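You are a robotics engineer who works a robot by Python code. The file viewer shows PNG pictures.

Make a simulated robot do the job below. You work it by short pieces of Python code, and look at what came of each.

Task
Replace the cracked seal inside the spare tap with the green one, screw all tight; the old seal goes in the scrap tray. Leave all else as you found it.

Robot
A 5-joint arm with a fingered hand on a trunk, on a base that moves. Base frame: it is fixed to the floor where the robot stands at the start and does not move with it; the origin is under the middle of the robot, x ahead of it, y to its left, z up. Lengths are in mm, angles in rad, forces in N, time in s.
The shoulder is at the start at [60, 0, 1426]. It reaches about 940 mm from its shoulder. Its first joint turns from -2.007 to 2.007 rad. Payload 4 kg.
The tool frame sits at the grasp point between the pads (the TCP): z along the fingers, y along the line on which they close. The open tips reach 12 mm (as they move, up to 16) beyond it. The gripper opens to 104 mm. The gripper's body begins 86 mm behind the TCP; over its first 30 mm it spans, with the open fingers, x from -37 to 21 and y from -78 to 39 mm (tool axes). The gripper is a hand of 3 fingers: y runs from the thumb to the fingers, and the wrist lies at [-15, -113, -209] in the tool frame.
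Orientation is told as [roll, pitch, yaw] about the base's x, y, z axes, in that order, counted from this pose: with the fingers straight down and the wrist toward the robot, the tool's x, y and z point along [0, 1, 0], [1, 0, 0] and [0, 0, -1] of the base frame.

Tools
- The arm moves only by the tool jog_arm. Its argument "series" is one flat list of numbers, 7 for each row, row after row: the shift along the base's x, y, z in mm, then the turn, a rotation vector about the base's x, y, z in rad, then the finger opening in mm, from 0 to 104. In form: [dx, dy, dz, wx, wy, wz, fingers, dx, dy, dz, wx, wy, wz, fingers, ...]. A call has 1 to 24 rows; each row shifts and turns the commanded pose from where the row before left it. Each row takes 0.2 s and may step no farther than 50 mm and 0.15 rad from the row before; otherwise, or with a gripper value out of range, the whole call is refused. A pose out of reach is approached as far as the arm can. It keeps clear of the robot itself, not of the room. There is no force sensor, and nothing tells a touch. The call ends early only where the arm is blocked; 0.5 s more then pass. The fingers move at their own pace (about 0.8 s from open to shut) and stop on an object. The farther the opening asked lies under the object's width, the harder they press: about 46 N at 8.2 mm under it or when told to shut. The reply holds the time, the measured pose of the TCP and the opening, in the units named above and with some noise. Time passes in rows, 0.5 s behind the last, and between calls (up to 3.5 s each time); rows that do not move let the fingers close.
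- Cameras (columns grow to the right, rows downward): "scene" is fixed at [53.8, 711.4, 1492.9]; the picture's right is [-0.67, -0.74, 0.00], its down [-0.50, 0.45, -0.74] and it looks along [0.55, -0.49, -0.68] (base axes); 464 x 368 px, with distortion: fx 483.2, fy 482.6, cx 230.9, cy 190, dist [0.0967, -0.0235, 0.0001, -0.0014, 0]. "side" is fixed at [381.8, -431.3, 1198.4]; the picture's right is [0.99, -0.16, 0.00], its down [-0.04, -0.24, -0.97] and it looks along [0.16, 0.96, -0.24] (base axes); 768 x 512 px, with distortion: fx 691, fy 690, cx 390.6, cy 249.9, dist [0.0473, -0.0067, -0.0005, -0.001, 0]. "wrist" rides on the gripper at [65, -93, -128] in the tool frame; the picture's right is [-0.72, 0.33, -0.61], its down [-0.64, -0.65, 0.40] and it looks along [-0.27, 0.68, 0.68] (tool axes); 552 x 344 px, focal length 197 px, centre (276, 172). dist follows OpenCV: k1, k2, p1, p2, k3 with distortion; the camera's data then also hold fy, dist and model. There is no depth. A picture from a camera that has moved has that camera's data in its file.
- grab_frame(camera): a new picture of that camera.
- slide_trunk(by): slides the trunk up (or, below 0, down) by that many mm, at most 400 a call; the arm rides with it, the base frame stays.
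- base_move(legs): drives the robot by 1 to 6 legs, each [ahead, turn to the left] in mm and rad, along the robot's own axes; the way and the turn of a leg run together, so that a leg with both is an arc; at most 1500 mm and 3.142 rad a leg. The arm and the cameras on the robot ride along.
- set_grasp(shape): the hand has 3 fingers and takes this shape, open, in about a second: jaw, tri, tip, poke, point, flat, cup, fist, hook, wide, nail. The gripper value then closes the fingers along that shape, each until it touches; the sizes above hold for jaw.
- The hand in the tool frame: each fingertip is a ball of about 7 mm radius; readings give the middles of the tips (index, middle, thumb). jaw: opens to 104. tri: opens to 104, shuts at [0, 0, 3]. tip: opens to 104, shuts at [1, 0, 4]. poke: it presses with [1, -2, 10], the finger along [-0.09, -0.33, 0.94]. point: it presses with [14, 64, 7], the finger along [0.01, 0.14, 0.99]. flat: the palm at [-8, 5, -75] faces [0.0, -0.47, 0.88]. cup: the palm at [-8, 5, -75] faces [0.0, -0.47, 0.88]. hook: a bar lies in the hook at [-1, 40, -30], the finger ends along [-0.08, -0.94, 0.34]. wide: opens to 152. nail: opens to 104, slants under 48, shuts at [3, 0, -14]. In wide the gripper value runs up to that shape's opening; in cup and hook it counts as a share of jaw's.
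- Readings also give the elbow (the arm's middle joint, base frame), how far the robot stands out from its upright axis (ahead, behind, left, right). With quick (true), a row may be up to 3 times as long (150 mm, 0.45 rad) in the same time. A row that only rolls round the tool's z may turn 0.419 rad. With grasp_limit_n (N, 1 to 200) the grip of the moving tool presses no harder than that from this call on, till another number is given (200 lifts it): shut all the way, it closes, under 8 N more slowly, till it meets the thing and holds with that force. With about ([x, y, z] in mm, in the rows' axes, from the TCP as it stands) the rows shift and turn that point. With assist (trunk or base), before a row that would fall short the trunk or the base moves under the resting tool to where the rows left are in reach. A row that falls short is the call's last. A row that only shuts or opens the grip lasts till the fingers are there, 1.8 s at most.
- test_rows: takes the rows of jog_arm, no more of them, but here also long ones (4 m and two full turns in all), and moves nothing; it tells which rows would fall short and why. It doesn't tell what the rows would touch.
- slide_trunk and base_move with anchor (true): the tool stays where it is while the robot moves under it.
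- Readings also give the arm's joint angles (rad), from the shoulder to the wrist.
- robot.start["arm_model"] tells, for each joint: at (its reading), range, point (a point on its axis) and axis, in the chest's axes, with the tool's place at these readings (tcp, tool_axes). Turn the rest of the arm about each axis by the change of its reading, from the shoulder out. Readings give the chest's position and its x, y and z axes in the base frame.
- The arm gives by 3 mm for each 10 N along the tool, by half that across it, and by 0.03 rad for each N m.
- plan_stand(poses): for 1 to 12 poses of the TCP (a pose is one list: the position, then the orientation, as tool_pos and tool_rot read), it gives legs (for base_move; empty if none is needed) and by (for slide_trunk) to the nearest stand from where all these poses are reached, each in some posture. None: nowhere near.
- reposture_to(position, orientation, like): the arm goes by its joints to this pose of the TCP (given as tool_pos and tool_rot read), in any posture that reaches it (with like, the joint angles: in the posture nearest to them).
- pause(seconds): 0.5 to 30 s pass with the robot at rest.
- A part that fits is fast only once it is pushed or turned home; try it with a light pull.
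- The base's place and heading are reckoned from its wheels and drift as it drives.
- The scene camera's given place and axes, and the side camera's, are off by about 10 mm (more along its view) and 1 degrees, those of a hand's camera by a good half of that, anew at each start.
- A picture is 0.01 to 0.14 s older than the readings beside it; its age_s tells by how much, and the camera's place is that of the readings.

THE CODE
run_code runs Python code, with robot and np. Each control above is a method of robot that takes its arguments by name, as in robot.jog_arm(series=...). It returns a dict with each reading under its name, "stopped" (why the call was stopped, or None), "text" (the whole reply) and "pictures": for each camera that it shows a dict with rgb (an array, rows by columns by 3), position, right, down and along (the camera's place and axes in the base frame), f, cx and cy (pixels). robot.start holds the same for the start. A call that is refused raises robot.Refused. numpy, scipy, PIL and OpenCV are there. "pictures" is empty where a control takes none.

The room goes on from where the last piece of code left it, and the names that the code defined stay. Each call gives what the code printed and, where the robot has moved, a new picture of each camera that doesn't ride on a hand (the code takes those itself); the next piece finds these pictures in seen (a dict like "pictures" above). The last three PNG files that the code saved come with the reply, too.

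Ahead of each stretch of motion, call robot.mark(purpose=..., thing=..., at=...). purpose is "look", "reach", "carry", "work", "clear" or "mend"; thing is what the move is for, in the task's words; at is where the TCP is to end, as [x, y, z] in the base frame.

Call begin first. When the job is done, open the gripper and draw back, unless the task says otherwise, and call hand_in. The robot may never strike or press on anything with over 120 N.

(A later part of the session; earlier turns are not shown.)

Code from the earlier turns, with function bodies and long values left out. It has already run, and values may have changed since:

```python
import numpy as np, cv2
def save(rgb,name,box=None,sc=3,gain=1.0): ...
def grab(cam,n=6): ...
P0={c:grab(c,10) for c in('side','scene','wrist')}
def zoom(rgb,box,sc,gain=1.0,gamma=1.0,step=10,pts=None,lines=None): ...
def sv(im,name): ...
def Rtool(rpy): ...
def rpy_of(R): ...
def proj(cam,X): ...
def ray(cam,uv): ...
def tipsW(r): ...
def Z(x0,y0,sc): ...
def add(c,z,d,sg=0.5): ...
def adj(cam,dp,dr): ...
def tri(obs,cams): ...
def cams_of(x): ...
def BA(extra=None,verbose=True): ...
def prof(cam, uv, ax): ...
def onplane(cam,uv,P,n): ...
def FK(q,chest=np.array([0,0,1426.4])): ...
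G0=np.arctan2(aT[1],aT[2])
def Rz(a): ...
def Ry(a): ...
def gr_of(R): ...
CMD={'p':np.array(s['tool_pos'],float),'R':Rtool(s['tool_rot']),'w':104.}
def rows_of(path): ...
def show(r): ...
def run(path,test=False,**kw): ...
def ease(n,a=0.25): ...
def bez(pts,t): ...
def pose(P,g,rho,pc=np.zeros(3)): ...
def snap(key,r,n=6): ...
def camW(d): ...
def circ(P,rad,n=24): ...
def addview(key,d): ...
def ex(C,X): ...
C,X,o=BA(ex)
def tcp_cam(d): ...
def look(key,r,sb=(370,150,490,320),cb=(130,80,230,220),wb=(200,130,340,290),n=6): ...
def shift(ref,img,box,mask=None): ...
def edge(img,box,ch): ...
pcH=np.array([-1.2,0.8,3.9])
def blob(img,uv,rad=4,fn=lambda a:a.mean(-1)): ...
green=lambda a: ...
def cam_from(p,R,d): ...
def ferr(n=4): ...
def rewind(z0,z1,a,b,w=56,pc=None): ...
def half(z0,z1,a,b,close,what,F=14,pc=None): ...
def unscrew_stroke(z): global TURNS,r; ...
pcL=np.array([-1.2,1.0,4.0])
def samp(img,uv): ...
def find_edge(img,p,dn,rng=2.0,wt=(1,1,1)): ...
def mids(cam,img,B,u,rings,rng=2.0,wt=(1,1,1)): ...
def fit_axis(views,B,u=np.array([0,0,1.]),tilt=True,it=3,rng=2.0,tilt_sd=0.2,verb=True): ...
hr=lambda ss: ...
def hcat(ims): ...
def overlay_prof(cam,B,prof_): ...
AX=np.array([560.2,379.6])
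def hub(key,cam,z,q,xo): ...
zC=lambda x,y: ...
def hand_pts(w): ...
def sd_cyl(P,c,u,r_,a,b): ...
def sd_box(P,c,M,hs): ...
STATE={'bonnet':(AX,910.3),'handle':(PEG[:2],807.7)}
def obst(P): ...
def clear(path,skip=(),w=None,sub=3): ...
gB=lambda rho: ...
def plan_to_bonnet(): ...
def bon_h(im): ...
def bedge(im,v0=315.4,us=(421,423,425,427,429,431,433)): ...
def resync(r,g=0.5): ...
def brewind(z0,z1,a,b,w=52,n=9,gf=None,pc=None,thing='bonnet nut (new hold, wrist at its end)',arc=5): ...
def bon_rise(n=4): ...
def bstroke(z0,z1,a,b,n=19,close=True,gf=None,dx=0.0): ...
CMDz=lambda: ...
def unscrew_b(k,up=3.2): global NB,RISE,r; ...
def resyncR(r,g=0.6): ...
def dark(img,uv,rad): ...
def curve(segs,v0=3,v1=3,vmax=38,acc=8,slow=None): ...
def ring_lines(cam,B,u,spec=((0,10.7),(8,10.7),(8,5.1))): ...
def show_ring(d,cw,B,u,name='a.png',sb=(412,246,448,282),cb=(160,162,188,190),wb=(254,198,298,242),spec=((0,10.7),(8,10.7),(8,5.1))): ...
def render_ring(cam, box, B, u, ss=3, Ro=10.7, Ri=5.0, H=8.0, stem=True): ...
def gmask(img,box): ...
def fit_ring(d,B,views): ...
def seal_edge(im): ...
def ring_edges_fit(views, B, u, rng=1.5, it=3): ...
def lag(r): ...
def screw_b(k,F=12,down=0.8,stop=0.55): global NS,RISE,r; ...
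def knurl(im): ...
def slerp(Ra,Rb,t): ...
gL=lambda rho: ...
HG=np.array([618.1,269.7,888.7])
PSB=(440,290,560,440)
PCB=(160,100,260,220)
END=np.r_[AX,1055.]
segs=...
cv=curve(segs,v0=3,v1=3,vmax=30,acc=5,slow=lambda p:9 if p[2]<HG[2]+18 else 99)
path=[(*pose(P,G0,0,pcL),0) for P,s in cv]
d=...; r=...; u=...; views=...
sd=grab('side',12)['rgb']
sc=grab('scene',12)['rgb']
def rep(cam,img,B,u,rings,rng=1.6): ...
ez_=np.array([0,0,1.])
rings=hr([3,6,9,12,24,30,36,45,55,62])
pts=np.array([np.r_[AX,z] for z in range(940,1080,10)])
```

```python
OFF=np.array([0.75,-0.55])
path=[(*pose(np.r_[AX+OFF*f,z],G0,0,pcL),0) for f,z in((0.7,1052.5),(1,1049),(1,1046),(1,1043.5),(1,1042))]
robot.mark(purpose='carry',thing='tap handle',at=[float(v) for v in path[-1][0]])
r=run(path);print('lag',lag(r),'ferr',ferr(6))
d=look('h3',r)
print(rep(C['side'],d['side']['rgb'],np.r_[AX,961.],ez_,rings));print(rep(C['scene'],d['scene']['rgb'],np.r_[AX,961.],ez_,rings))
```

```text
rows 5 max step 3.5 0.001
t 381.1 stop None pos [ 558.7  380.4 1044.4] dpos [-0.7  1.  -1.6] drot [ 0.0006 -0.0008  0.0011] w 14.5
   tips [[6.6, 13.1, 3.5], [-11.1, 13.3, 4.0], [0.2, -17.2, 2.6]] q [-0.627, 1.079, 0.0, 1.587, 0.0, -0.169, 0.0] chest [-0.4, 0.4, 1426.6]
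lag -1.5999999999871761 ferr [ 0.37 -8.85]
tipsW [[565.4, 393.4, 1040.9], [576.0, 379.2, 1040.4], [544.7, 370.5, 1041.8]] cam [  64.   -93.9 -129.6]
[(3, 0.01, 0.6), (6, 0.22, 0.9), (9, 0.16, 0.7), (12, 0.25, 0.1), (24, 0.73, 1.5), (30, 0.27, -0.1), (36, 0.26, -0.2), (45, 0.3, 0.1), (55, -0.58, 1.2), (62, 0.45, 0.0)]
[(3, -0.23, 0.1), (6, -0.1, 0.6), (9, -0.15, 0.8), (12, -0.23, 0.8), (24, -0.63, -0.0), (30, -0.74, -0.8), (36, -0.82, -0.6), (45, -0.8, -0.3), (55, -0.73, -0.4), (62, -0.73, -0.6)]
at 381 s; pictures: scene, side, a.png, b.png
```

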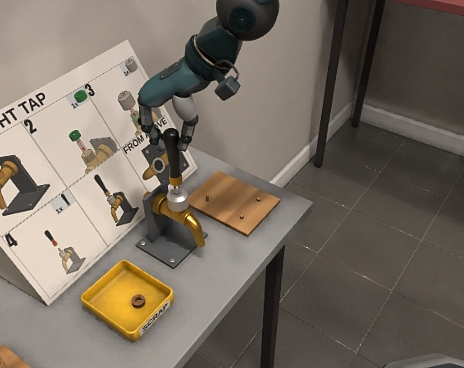

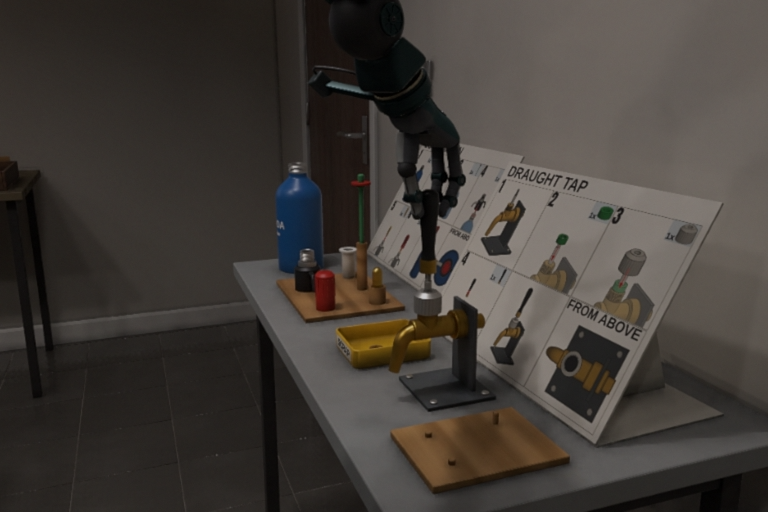

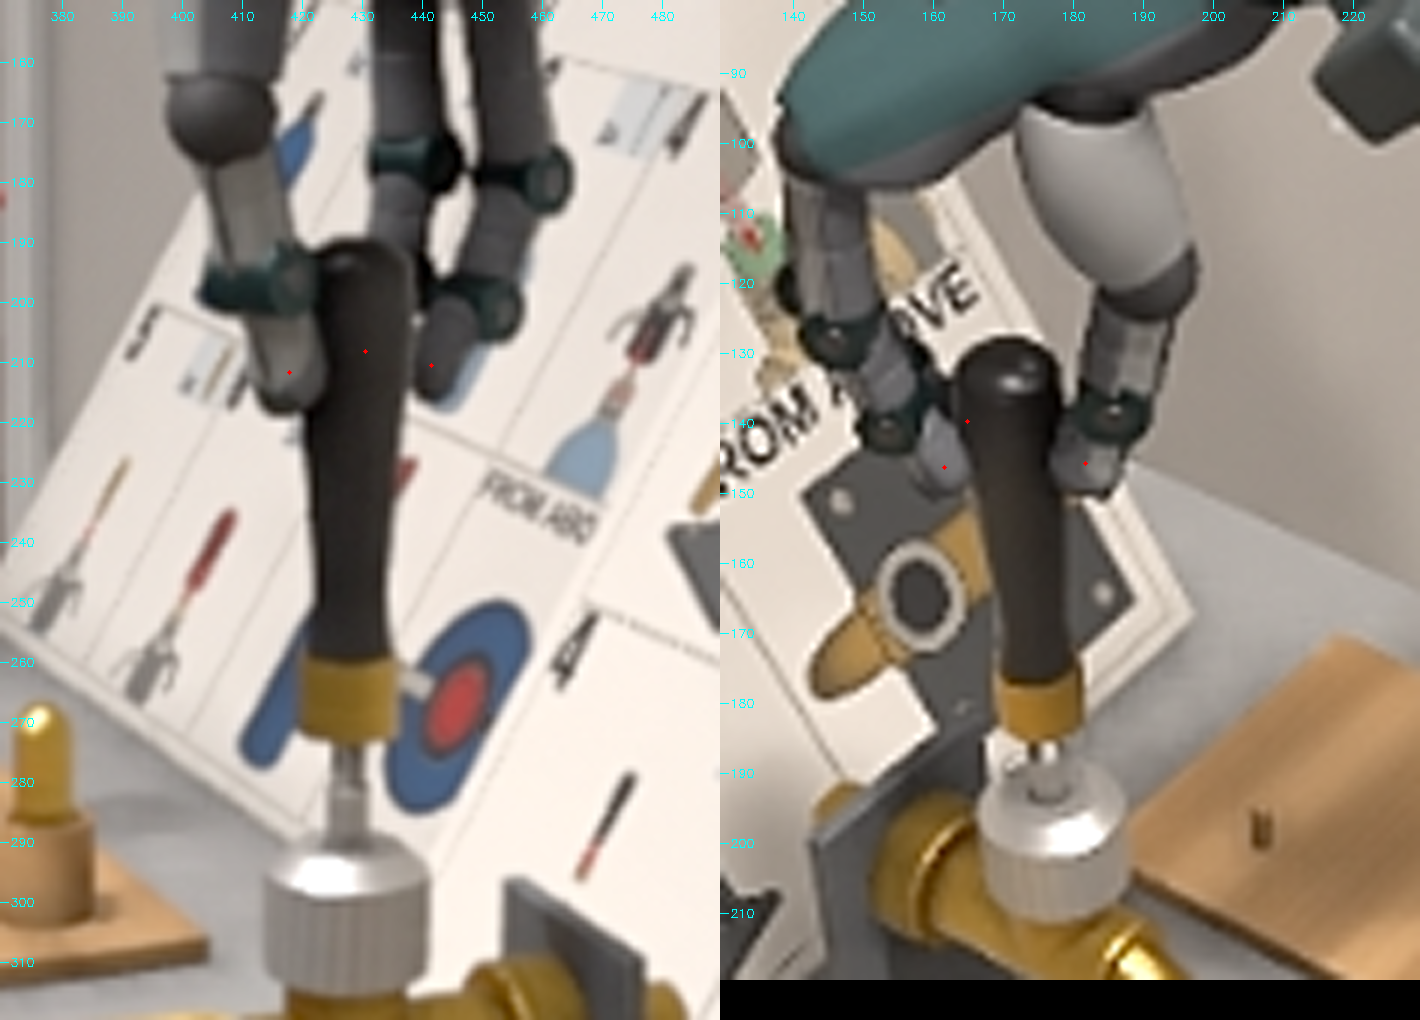

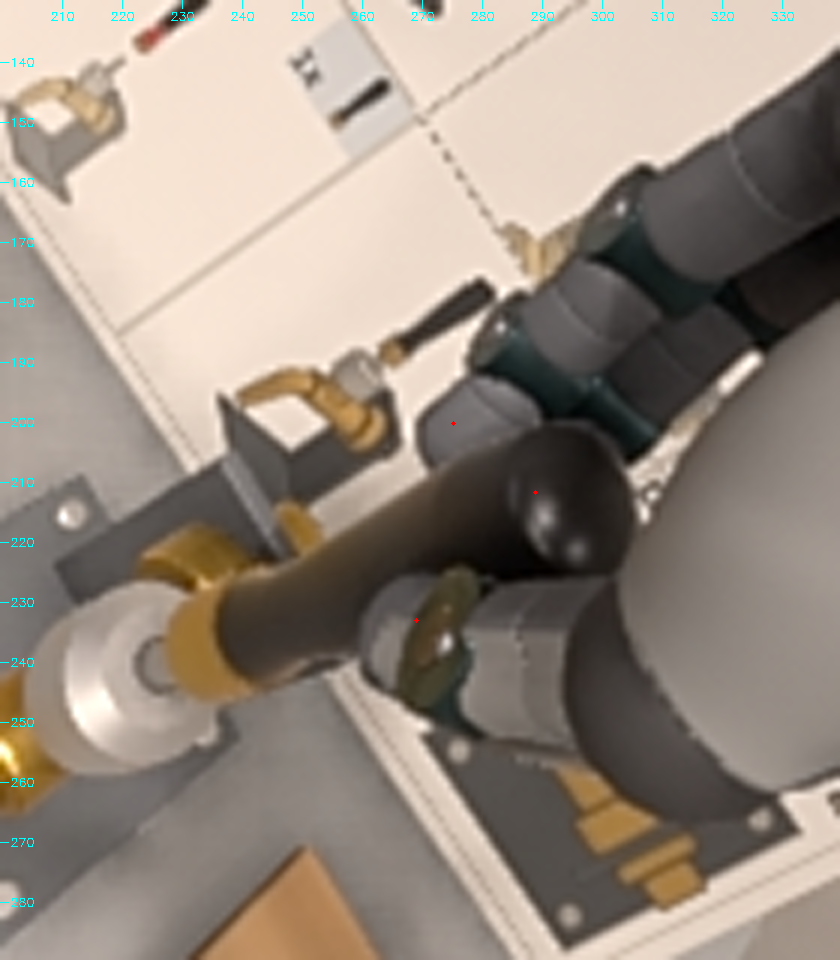

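```python
OFF=np.array([0.85,-0.15])
path=[(*pose(np.r_[AX+OFF,z],G0,0,pcL),0) for z in(1039.5,1037,1035,1034)]
robot.mark(purpose='carry',thing='tap handle',at=[float(v) for v in path[-1][0]])
r=run(path);print('lag',lag(r),'ferr',ferr(8))
d=look('h4',r)
print(rep(C['side'],d['side']['rgb'],np.r_[AX,956.],ez_,rings));print(rep(C['scene'],d['scene']['rgb'],np.r_[AX,956.],ez_,rings))
```

```text
rows 4 max step 2.5 0.0
t 382.1 stop None pos [ 558.2  380.  1039.1] dpos [-1.3  0.2  1.1] drot [ 0.0018 -0.0024  0.0006] w 14.4
   tips [[6.6, 13.1, 3.5], [-11.1, 13.3, 4.0], [0.2, -17.2, 2.6]] q [-0.627, 1.098, 0.0, 1.573, 0.0, -0.176, 0.0] chest [-0.8, 0.4, 1426.7]
lag 1.100000000012642 ferr [ 0.22 -4.09]
tipsW [[564.9, 393.0, 1035.6], [575.5, 378.8, 1035.1], [544.2, 370.1, 1036.4]] cam [  65.1  -92.1 -127.8]
[(3, -0.17, 0.8), (6, -0.21, 0.6), (9, -0.18, 0.6), (12, -0.12, 0.6), (24, 0.18, 0.7), (30, 0.89, 1.2), (36, 0.11, 0.0), (45, 0.21, 0.1), (55, 0.14, -0.2), (62, -0.5, 1.8)]
[(3, -0.06, -0.0), (6, 0.22, 0.6), (9, 0.19, 0.9), (12, 0.07, 0.9), (24, -0.64, 0.9), (30, -0.24, -0.5), (36, -0.44, -0.6), (45, -0.28, -0.3), (55, -0.03, -0.0), (62, -0.0, -0.3)]
at 382 s; pictures: scene, side, a.png, b.png
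```

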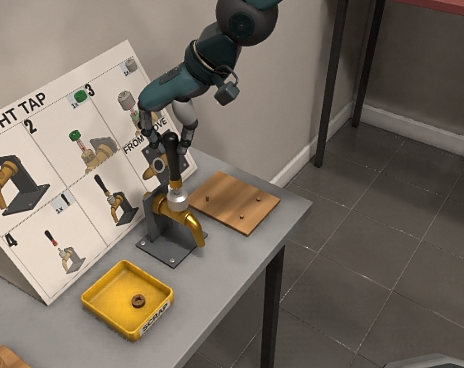

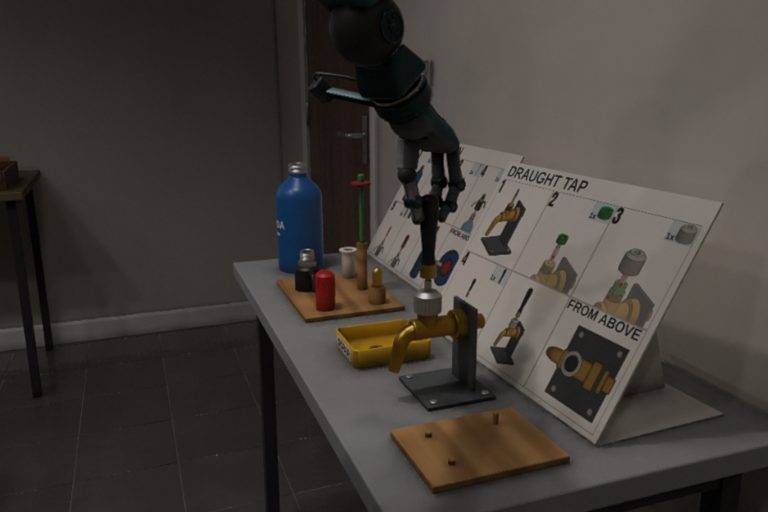

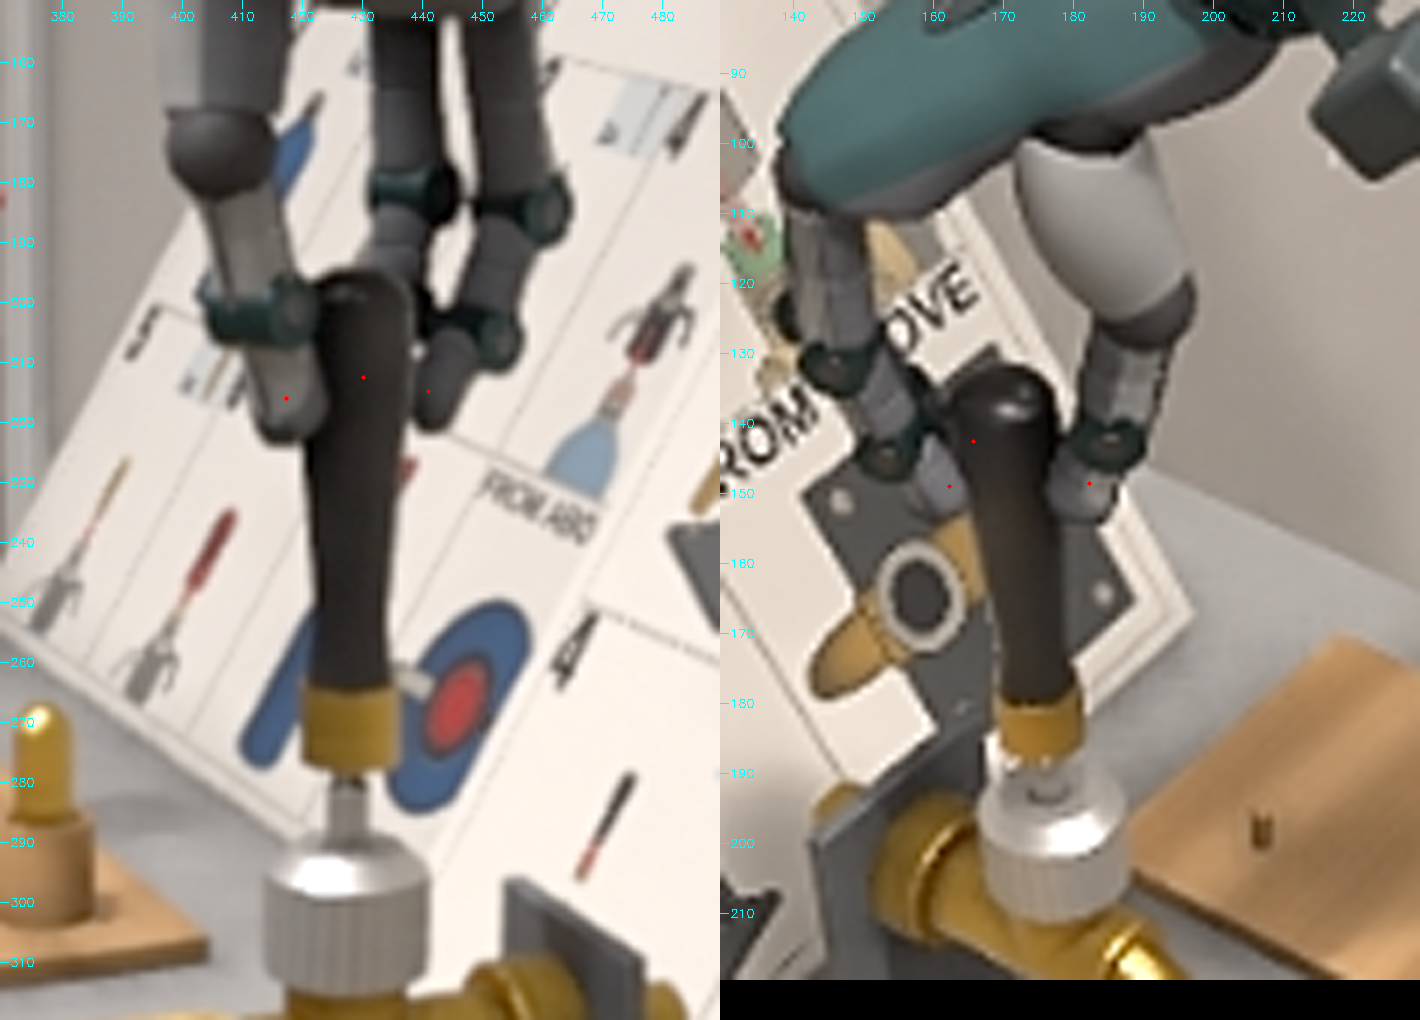

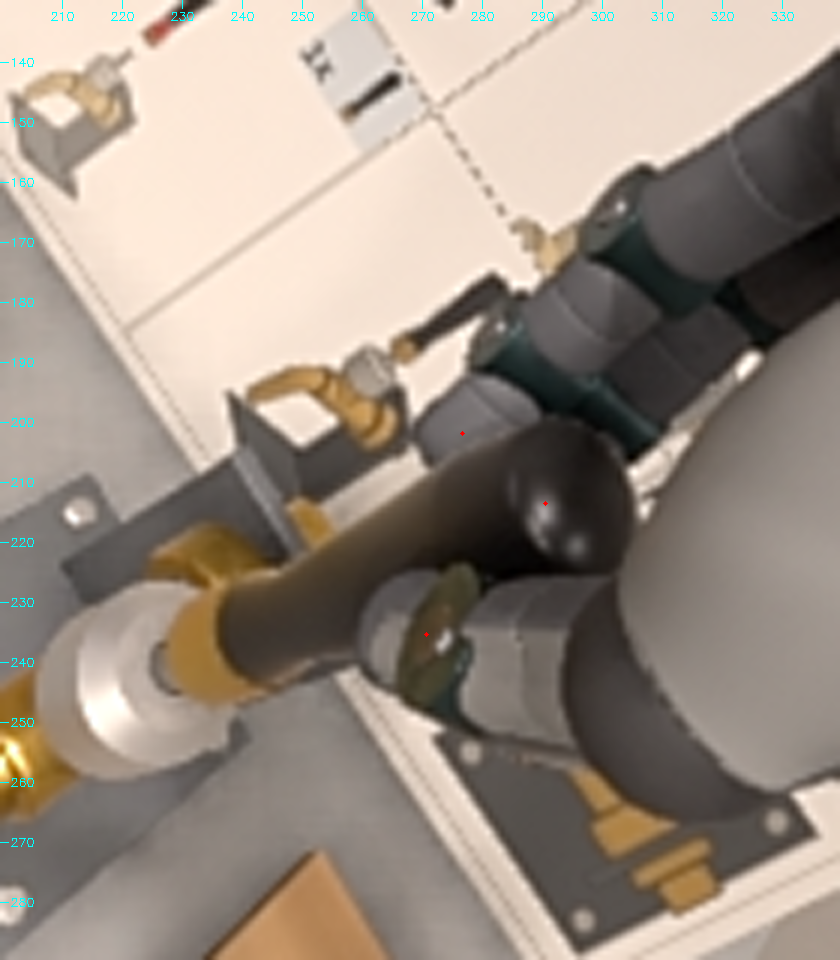

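```python
path=[]
for t in ease(7,0.3):
    rho=0.55*t;g=np.arctan(np.tan(G0)*np.cos(rho))
    path.append((*pose(np.r_[AX+OFF*(1-0.5*t),1034-0.2*t],g,rho,pcL),0))
robot.mark(purpose='work',thing='tap handle (start the thread)',at=[float(v) for v in path[-1][0]])
r=run(path,grasp_limit_n=10);print('lag',lag(r),'ferr',ferr(8))
d=look('h5',r)
print(rep(C['side'],d['side']['rgb'],np.r_[AX,956.],ez_,rings));print(rep(C['scene'],d['scene']['rgb'],np.r_[AX,956.],ez_,rings))
```

```text
rows 7 max step 0.2 0.105
t 383.8 stop None pos [ 561.2  380.7 1038.1] dpos [1.  1.2 0. ] drot [ 0.0004 -0.0038  0.0027] w 15.2
   tips [[6.6, 13.1, 3.5], [-11.9, 14.3, 3.4], [-0.5, -18.1, 2.6]] q [-0.599, 1.105, 0.0, 1.553, 0.0, -0.093, 0.546] chest [-0.1, 0.7, 1426.6]
lag 0.025707435161621106 ferr [ 0.25 -3.92]
tipsW [[572.6, 390.0, 1034.9], [576.0, 372.6, 1029.6], [543.1, 377.9, 1037.9]] cam [  64.1  -94.1 -129. ]
[(3, -0.16, 0.8), (6, -0.22, 0.6), (9, -0.17, 0.6), (12, -0.14, 0.6), (24, 0.09, 0.6), (30, 0.9, 1.3), (36, 0.09, 0.1), (45, 0.19, 0.2), (55, 0.11, -0.1), (62, -0.49, 1.8)]
[(3, -0.08, 0.0), (6, 0.3, 0.7), (9, 0.18, 0.8), (12, -0.72, -0.7), (24, -0.64, 0.8), (30, -0.24, -0.7), (36, -0.44, -0.5), (45, -0.27, -0.4), (55, -0.03, -0.0), (62, 0.52, -1.4)]
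at 384 s; pictures: scene, side, a.png, b.png
```

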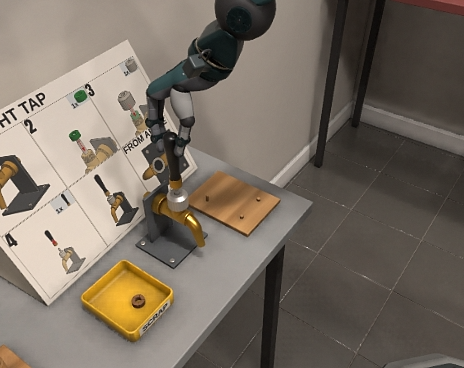

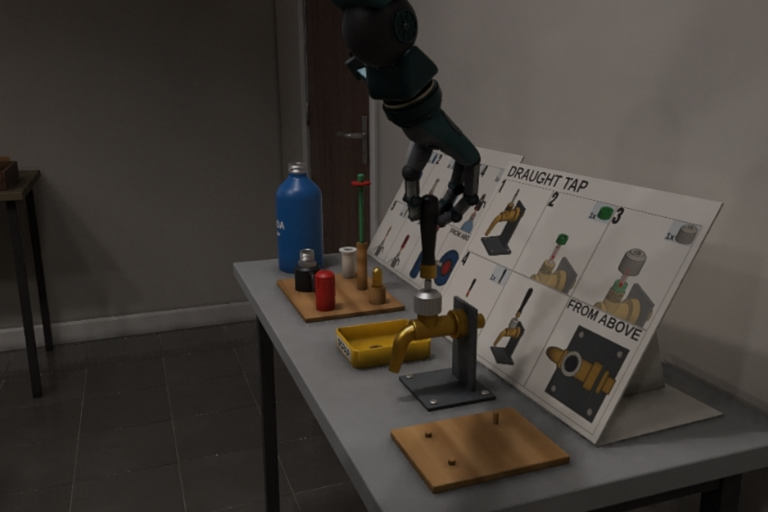

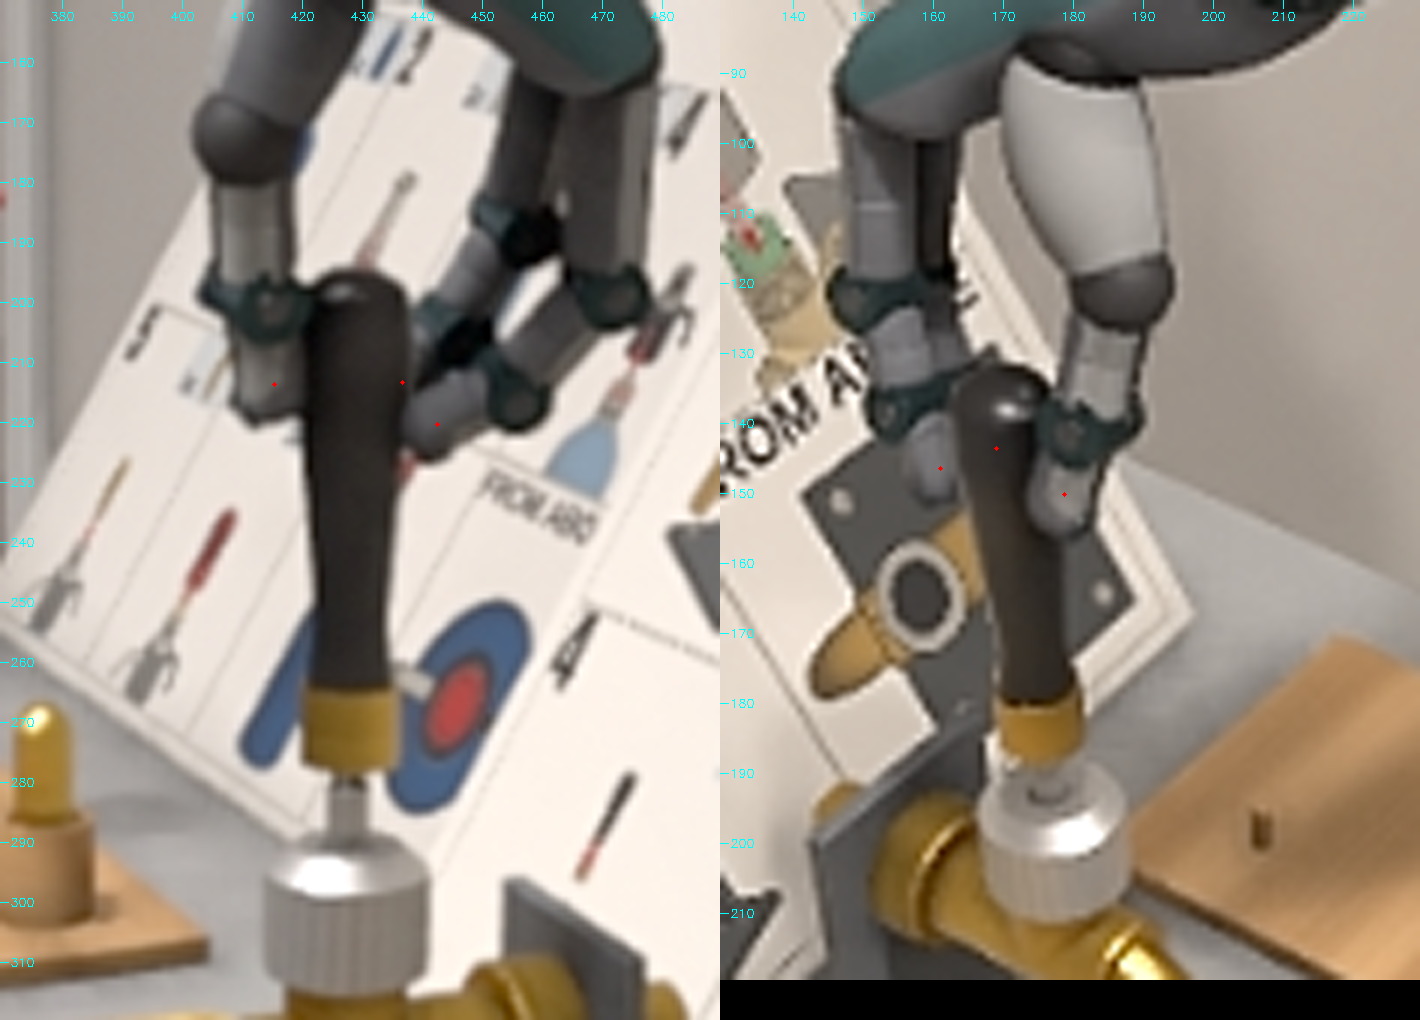

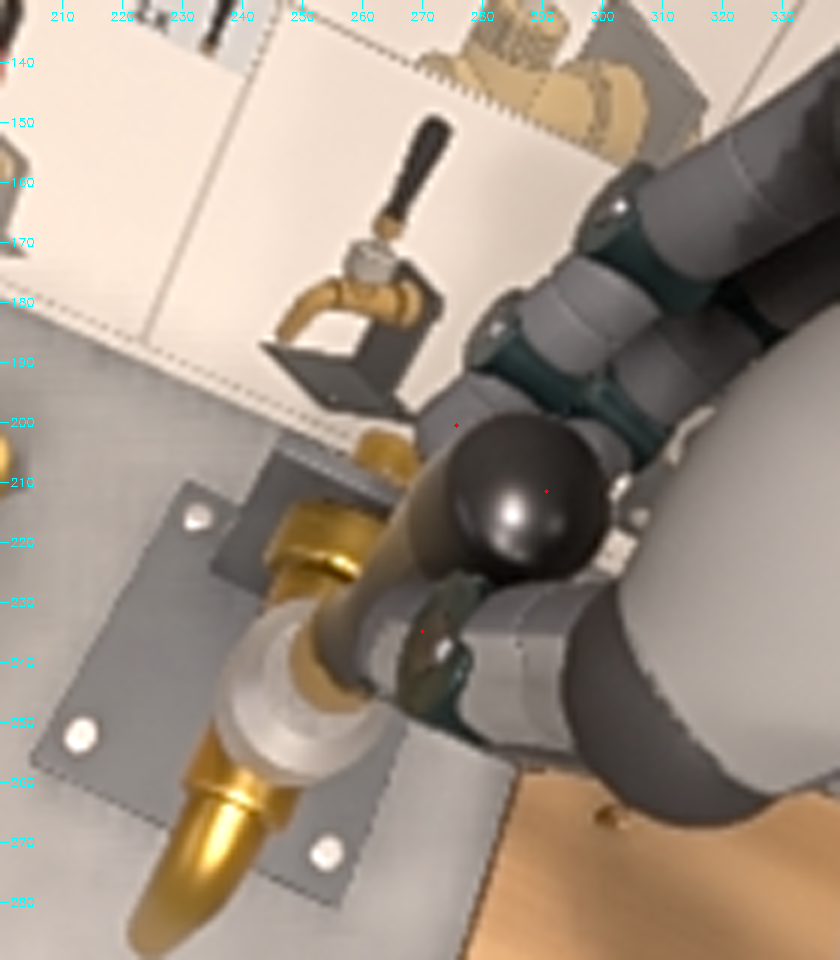

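```python
STATE['handle']=(AX,956.)
g0=np.arctan(np.tan(G0)*np.cos(0.55));ZH=1040.8
path=[(CMD['p'],CMD['R'],56)]
for t in ease(15,0.25):
    k=min(1,t/0.55);k=k*k*(3-2*k)
    path.append((*pose(np.r_[AX,1034+(ZH-1034)*k],g0*(1-k),0.55+(-2.9-0.55)*t,pcL+(pcH-pcL)*k),56 if t<0.95 else 48))
clear(path[1:],w=56)
robot.mark(purpose='reach',thing='tap handle (new hold, wrist at its end)',at=[float(v) for v in path[-1][0]])
r=run(path,quick=True);assert r['stopped'] is None
resync(r);print('ferr',ferr(6))
r=half(ZH,ZH-0.7,-2.9,0,True,'tap handle (screw on)',F=12);print('ferr',ferr(6))
d=look('h6',r)
```

```text
{'stem': (52.6, 'idx', 7), 'pipe': (110.9, 'mid', 14), 'neck': (82.3, 'mid', 7), 'flange': (109.6, 'mid', 6), 'upright': (103.9, 'mid', 5), 'sign': (170.2, 'mid', 3), 'board': (205.2, 'mid', 14), 'handle': (9.1, 'thb', 6), 'bonnet': (75.4, 'mid', 14)}
rows 16 max step 1.4 0.322
t 388.3 stop None pos [ 557.5  380.9 1044.8] dpos [-1.7  3.1  0.4] drot [ 0.002  -0.0005  0.0034] w 46.4
   tips [[6.6, 30.1, 3.5], [-11.2, 30.8, 4.3], [-0.3, -31.9, 2.9]] q [-0.688, 1.19, 0.0, 1.216, 0.0, 0.733, -2.899] chest [-0.5, 0.4, 1426.6]
ferr [ 0.24 -3.93]
rows 24 max step 1.8 0.149
t 393.4 stop None pos [ 560.3  380.1 1042.3] dpos [-0.6 -1.5 -1.4] drot [ 0.0022 -0.003  -0.0013] w 26.4
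   tips [[5.5, 18.5, 4.6], [-11.0, 18.8, 2.6], [-0.9, -21.4, 3.5]] q [-0.627, 1.44, 0.0, 0.684, 0.0, 1.012, 0.002] chest [-0.5, -0.1, 1426.6]
ferr [ 0.22 -3.59]
tipsW [[566.9, 391.6, 1027.5], [577.7, 379.1, 1029.0], [545.2, 368.1, 1052.3]] cam [  64.   -92.3 -128.4]
at 393 s; pictures: scene, side, a.png, b.png
```

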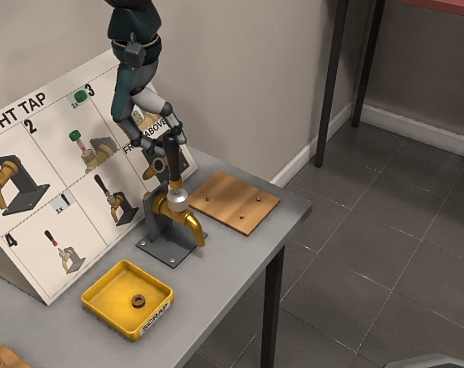

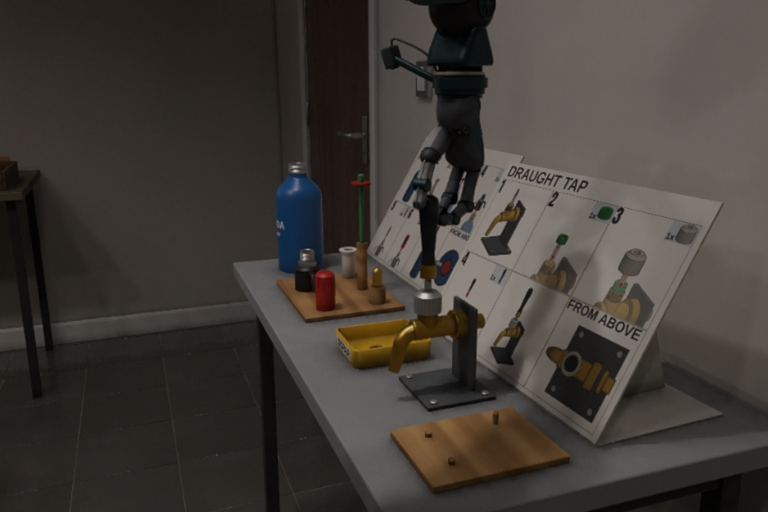

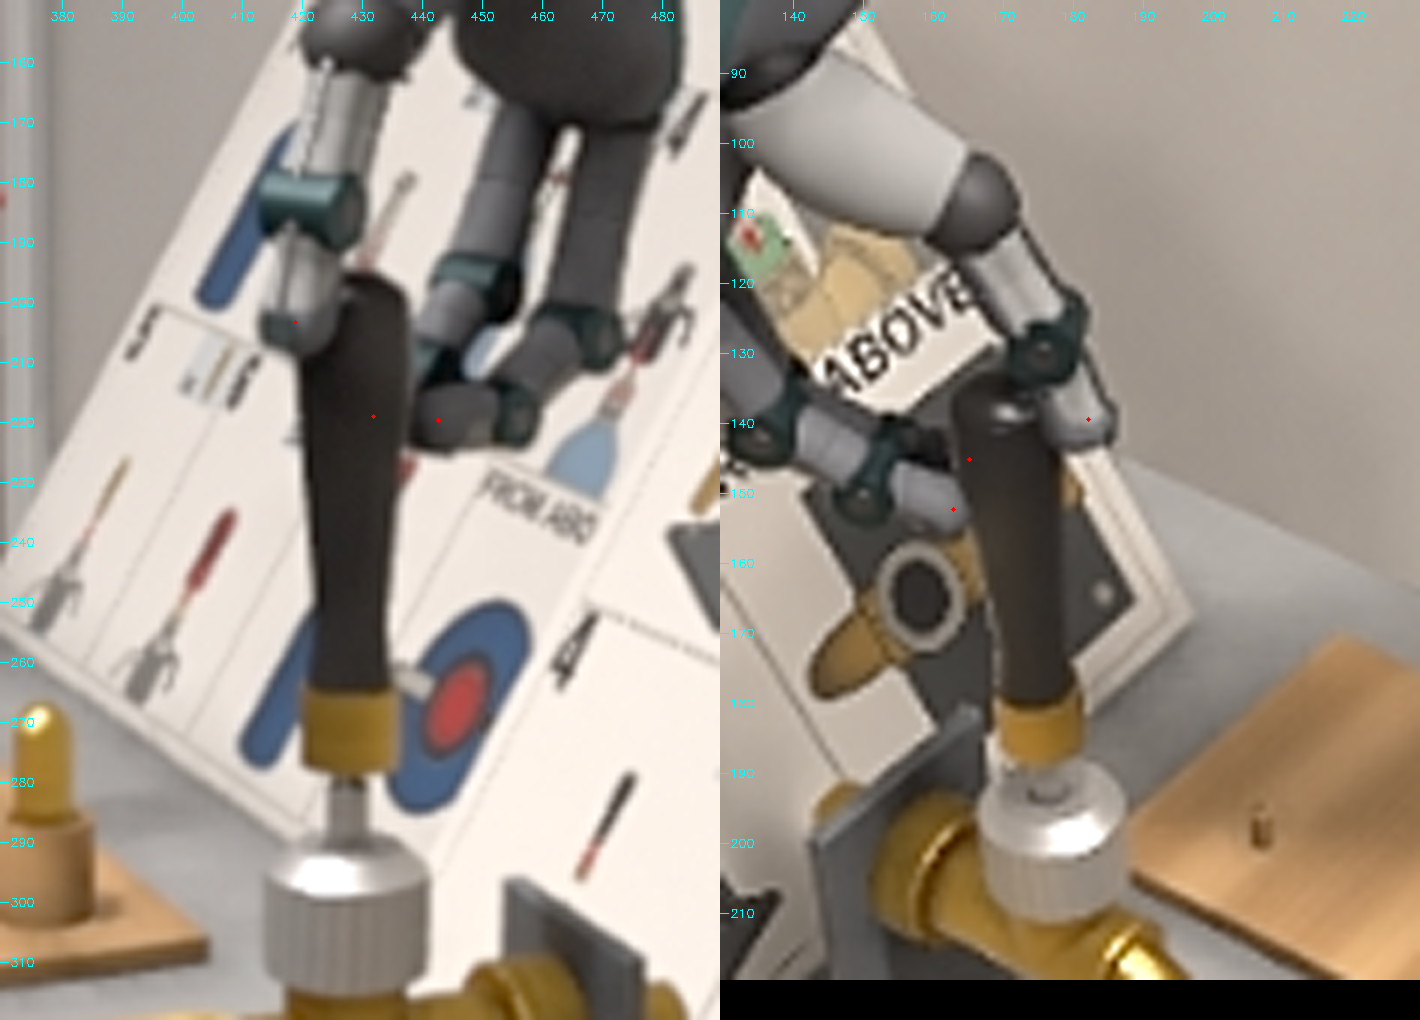

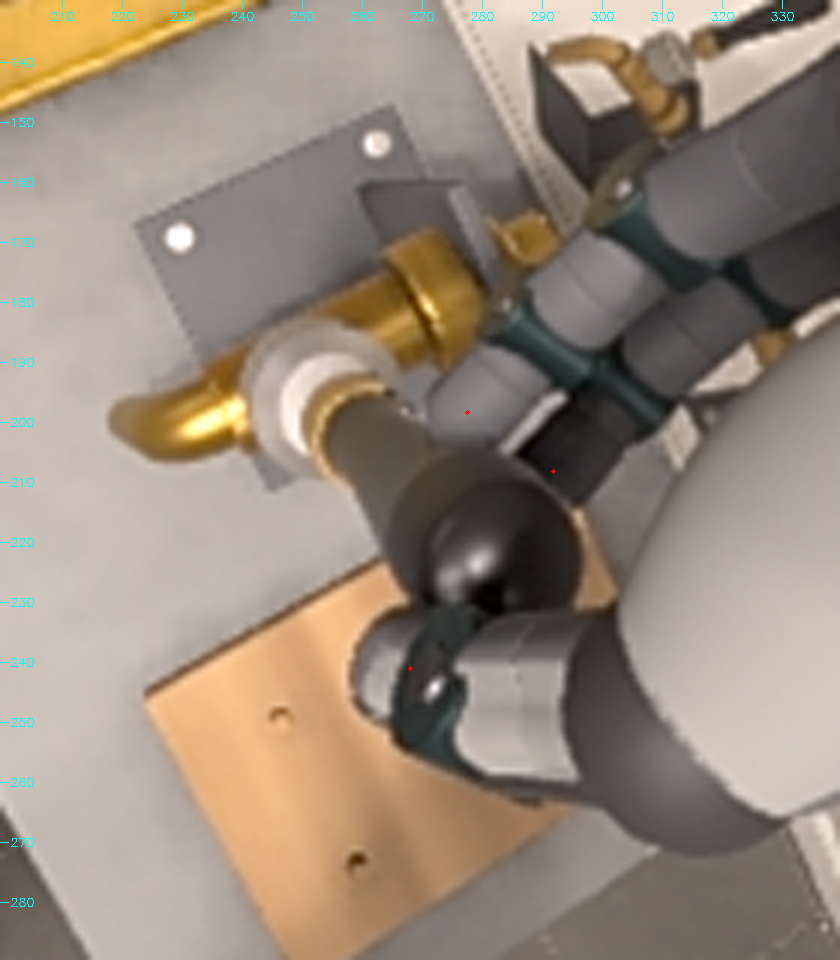

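```python
r=half(ZH-0.7,ZH-1.4,0,2.9,False,'tap handle (screw on)',F=12);f=ferr(6);print('ferr',f)
HIST=[f[1]]
for k in range(2):
    rise=-1.25*HIST[-1];z=1035.4+rise
    r=rewind(CMDz(),z,2.9,-2.9);resync(r)
    r=half(z,z-0.65,-2.9,0,True,'tap handle (screw on)',F=12);fm=ferr(4)
    if r['width']<20 or np.linalg.norm(np.array(r['tool_pos'])-CMD['p'])>5: print('CHECK');break
    r=half(z-0.65,z-1.3,0,2.9,False,'tap handle (screw on)',F=12);f=ferr(6);print('ferr',fm,f)
    HIST.append(f[1])
    if not 0.6<HIST[-1]-HIST[-2]<1.2: print('OFF LINE');break
print(HIST)
d=look('h7',r)
```

```text
rows 23 max step 0.3 0.147
t 398.8 stop None pos [ 559.5  376.  1044.1] dpos [-0.6 -1.5  1.1] drot [-0.0058  0.0067  0.0014] w 26.3
   tips [[6.2, 18.8, 4.0], [-11.2, 20.1, 4.0], [0.0, -19.7, 2.6]] q [-0.656, 1.176, 0.0, 1.244, 0.0, 0.728, 2.896] chest [-0.3, 0.5, 1426.6]
ferr [ 0.23 -3.12]
rows 24 max step 0.7 0.313
t 404.9 stop None pos [ 559.9  377.3 1045.8] dpos [ 0.7 -0.5  2.9] drot [-0.0002 -0.0015 -0.0024] w 47.8
   tips [[5.6, 30.8, 3.9], [-11.7, 31.3, 4.2], [0.7, -31.4, 2.4]] q [-0.682, 1.189, 0.0, 1.218, 0.0, 0.733, -2.901] chest [-0.5, 0.3, 1426.6]
rows 24 max step 1.5 0.149
t 410.1 stop None pos [ 560.8  380.3 1044. ] dpos [-0.1 -1.3  1.8] drot [ 0.0051 -0.0071 -0.0003] w 25.5
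   tips [[6.2, 17.4, 4.3], [-11.6, 17.9, 2.9], [0.1, -21.4, 3.2]] q [-0.627, 1.435, 0.0, 0.693, 0.0, 1.004, 0.0] chest [-0.1, 0.2, 1426.6]
rows 23 max step 0.3 0.147
t 415.1 stop None pos [ 558.4  377.3 1042.9] dpos [-1.7 -0.2  1.3] drot [-0.0066  0.0073  0.0014] w 25.5
   tips [[6.2, 17.4, 4.3], [-10.8, 18.6, 1.8], [0.9, -21.0, 3.3]] q [-0.656, 1.178, 0.0, 1.248, 0.0, 0.724, 2.899] chest [-0.5, 0.1, 1426.7]
ferr [ 0.2  -2.73] [ 0.07 -2.25]
rows 24 max step 0.7 0.313
t 421.8 stop None pos [ 557.7  378.4 1042.8] dpos [-1.5  0.6  1. ] drot [-0.0035  0.0036 -0.006 ] w 48.6
   tips [[5.9, 30.6, 3.2], [-10.9, 30.7, 3.8], [-0.3, -31.2, 3.4]] q [-0.686, 1.196, 0.0, 1.211, 0.0, 0.738, -2.894] chest [-0.5, 0.3, 1426.6]
rows 24 max step 0.9 0.149
t 428.0 stop None pos [ 561.7  380.4 1042. ] dpos [ 0.8 -1.2  0.8] drot [ 0.0039 -0.0054 -0.0033] w 25.5
   tips [[6.1, 17.8, 3.5], [-11.0, 18.8, 2.6], [-0.1, -20.4, 2.8]] q [-0.627, 1.443, 0.0, 0.681, 0.0, 1.011, 0.003] chest [-0.2, 0.0, 1426.6]
rows 23 max step 0.3 0.147
t 432.8 stop None pos [ 558.9  377.  1040.8] dpos [-1.2 -0.5  0.3] drot [-0.0082  0.0117  0.0002] w 24.9
   tips [[5.7, 19.3, 4.0], [-12.1, 19.0, 4.0], [1.5, -21.1, 3.0]] q [-0.656, 1.185, 0.0, 1.234, 0.0, 0.738, 2.901] chest [-0.2, 0.2, 1426.6]
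ferr [ 0.1  -1.71] [ 0.05 -1.28]
[np.float64(-3.12), np.float64(-2.25), np.float64(-1.28)]
tipsW [[555.1, 363.2, 1026.1], [541.3, 374.4, 1026.4], [571.8, 390.7, 1050.8]] cam [  64.7  -93.6 -128.1]
at 433 s; pictures: scene, side, a.png, b.png
```

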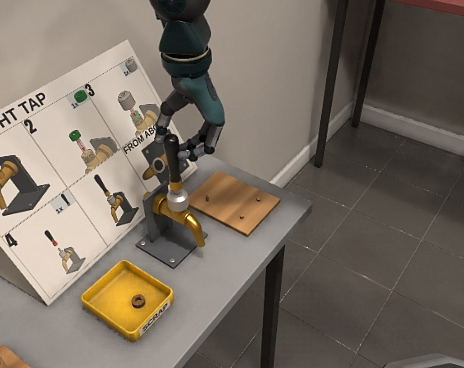

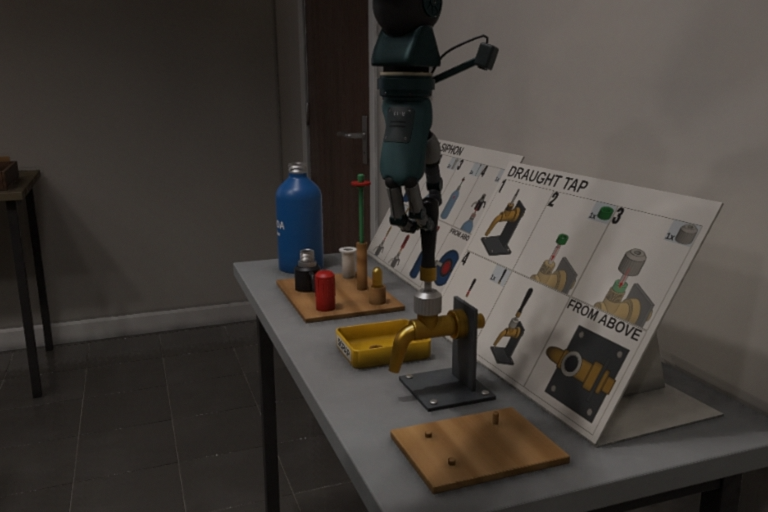

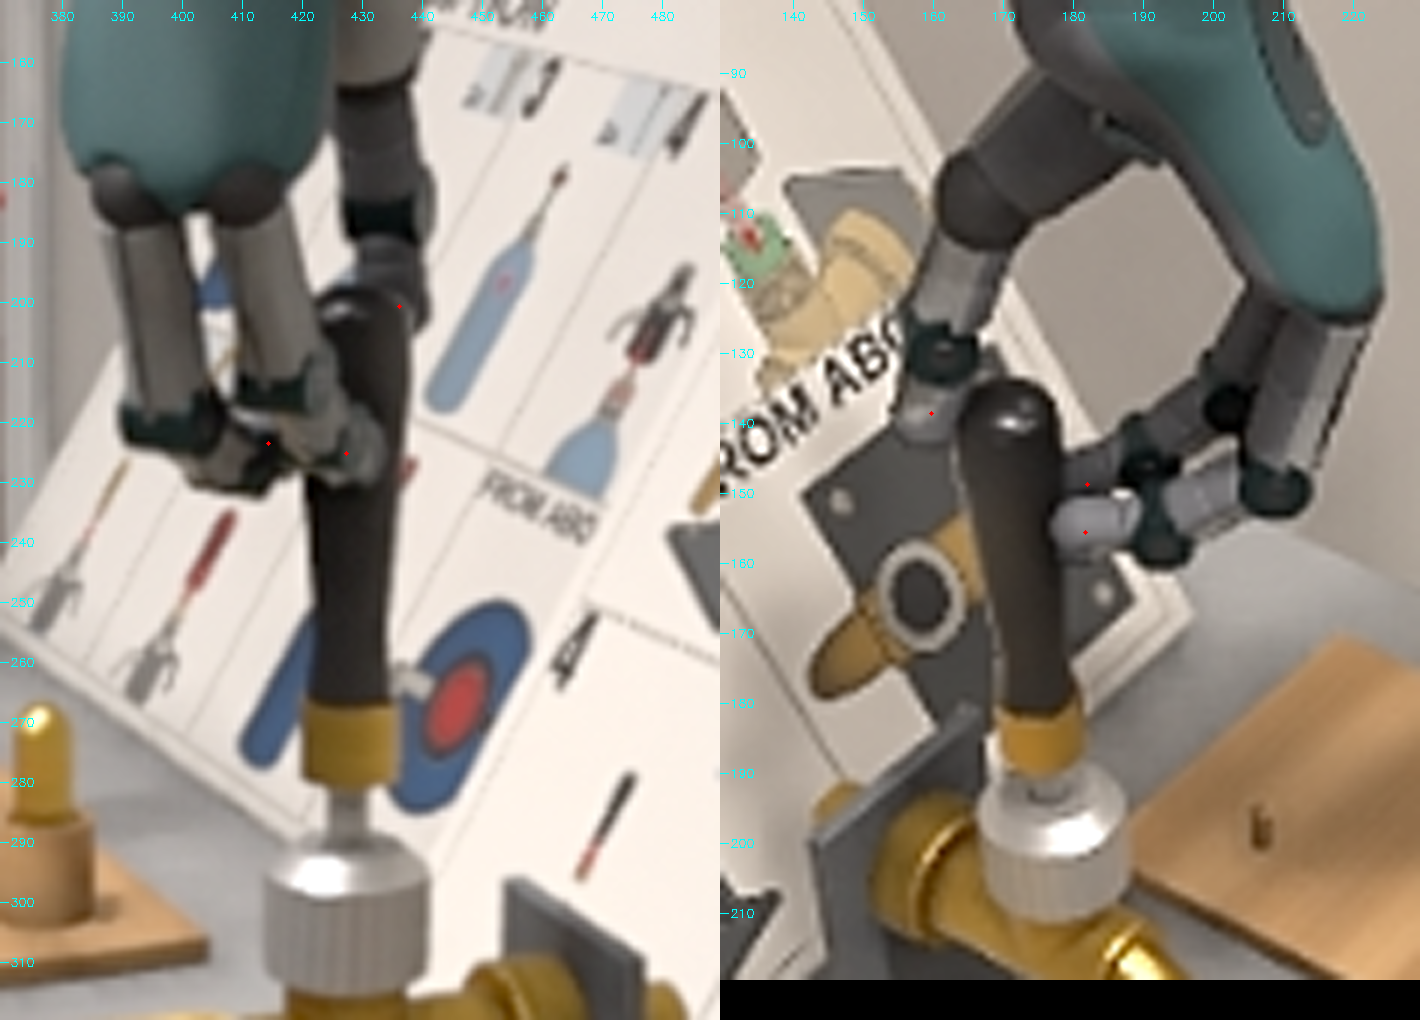

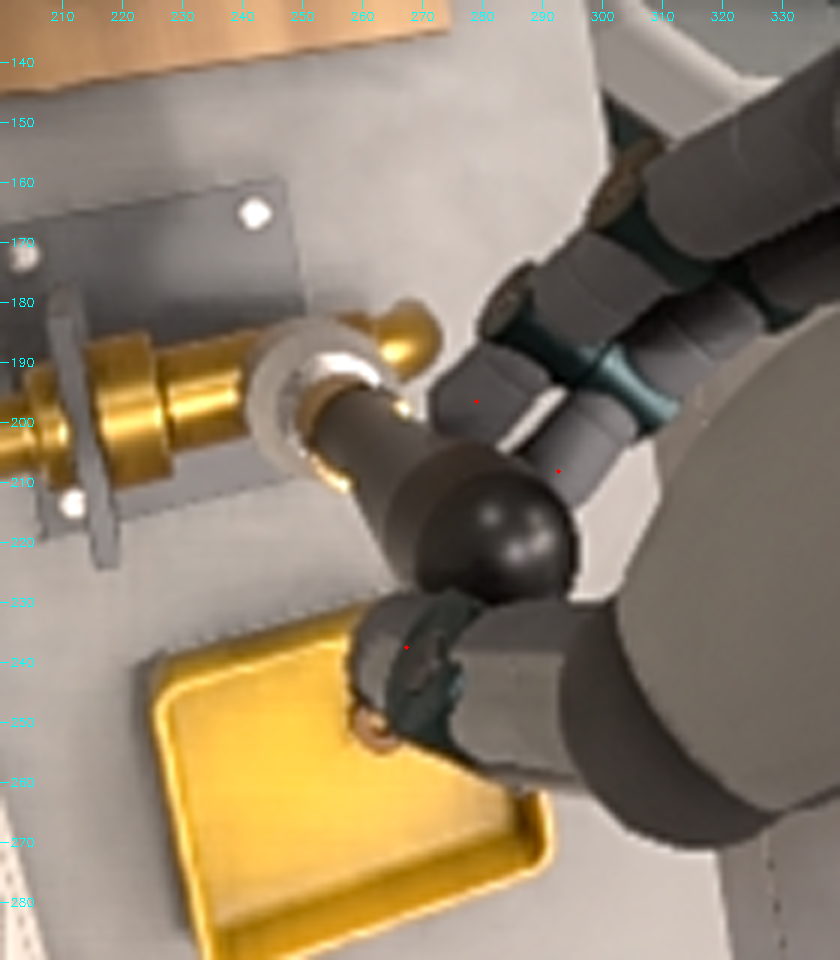

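```python
z=1033.5+1.6
r=rewind(CMDz(),z,2.9,-2.9);resync(r)
r=half(z,z-0.65,-2.9,0,True,'tap handle (screw on)',F=14);fm=ferr(6);print(fm)
assert r['width']>20 and np.linalg.norm(np.array(r['tool_pos'])-CMD['p'])<5
r=half(z-0.65,z-1.3,0,2.9,False,'tap handle (screw on)',F=14);f=ferr(8);print('ferr',fm,f)
HIST.append(f[1])
d=look('h8',r)
```

```text
rows 24 max step 0.7 0.313
t 438.8 stop None pos [ 557.4  377.3 1040.7] dpos [-1.8 -0.5  2. ] drot [ 0.0008  0.0001 -0.0012] w 48.2
   tips [[6.0, 31.6, 3.8], [-10.9, 31.0, 3.5], [-0.3, -32.0, 3.4]] q [-0.684, 1.196, 0.0, 1.216, 0.0, 0.73, -2.899] chest [-0.5, 0.2, 1426.6]
rows 24 max step 1.4 0.149
t 444.0 stop None pos [ 562.4  379.8 1039.3] dpos [ 1.5 -1.8  1.3] drot [ 0.0039 -0.0055 -0.0073] w 24.5
   tips [[6.5, 17.6, 4.2], [-11.2, 17.1, 4.0], [0.0, -22.0, 3.2]] q [-0.625, 1.459, 0.0, 0.658, 0.0, 1.019, 0.005] chest [0.2, -0.9, 1426.7]
[ 0.07 -0.8 ]
rows 23 max step 0.3 0.147
t 448.8 stop None pos [ 558.4  377.6 1039.3] dpos [-1.7  0.1  1.9] drot [-0.0108  0.0117 -0.004 ] w 25.4
   tips [[6.5, 17.7, 3.7], [-10.5, 19.8, 3.0], [-0.2, -19.9, 3.5]] q [-0.656, 1.194, 0.0, 1.227, 0.0, 0.738, 2.901] chest [-1.2, -1.0, 1426.2]
ferr [ 0.07 -0.8 ] [ 0.06 -0.38]
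tipsW [[555.9, 364.1, 1025.9], [541.3, 373.1, 1025.2], [569.6, 391.9, 1048.2]] cam [  65.4  -91.1 -128.5]
at 449 s; pictures: scene, side, a.png, b.png
```

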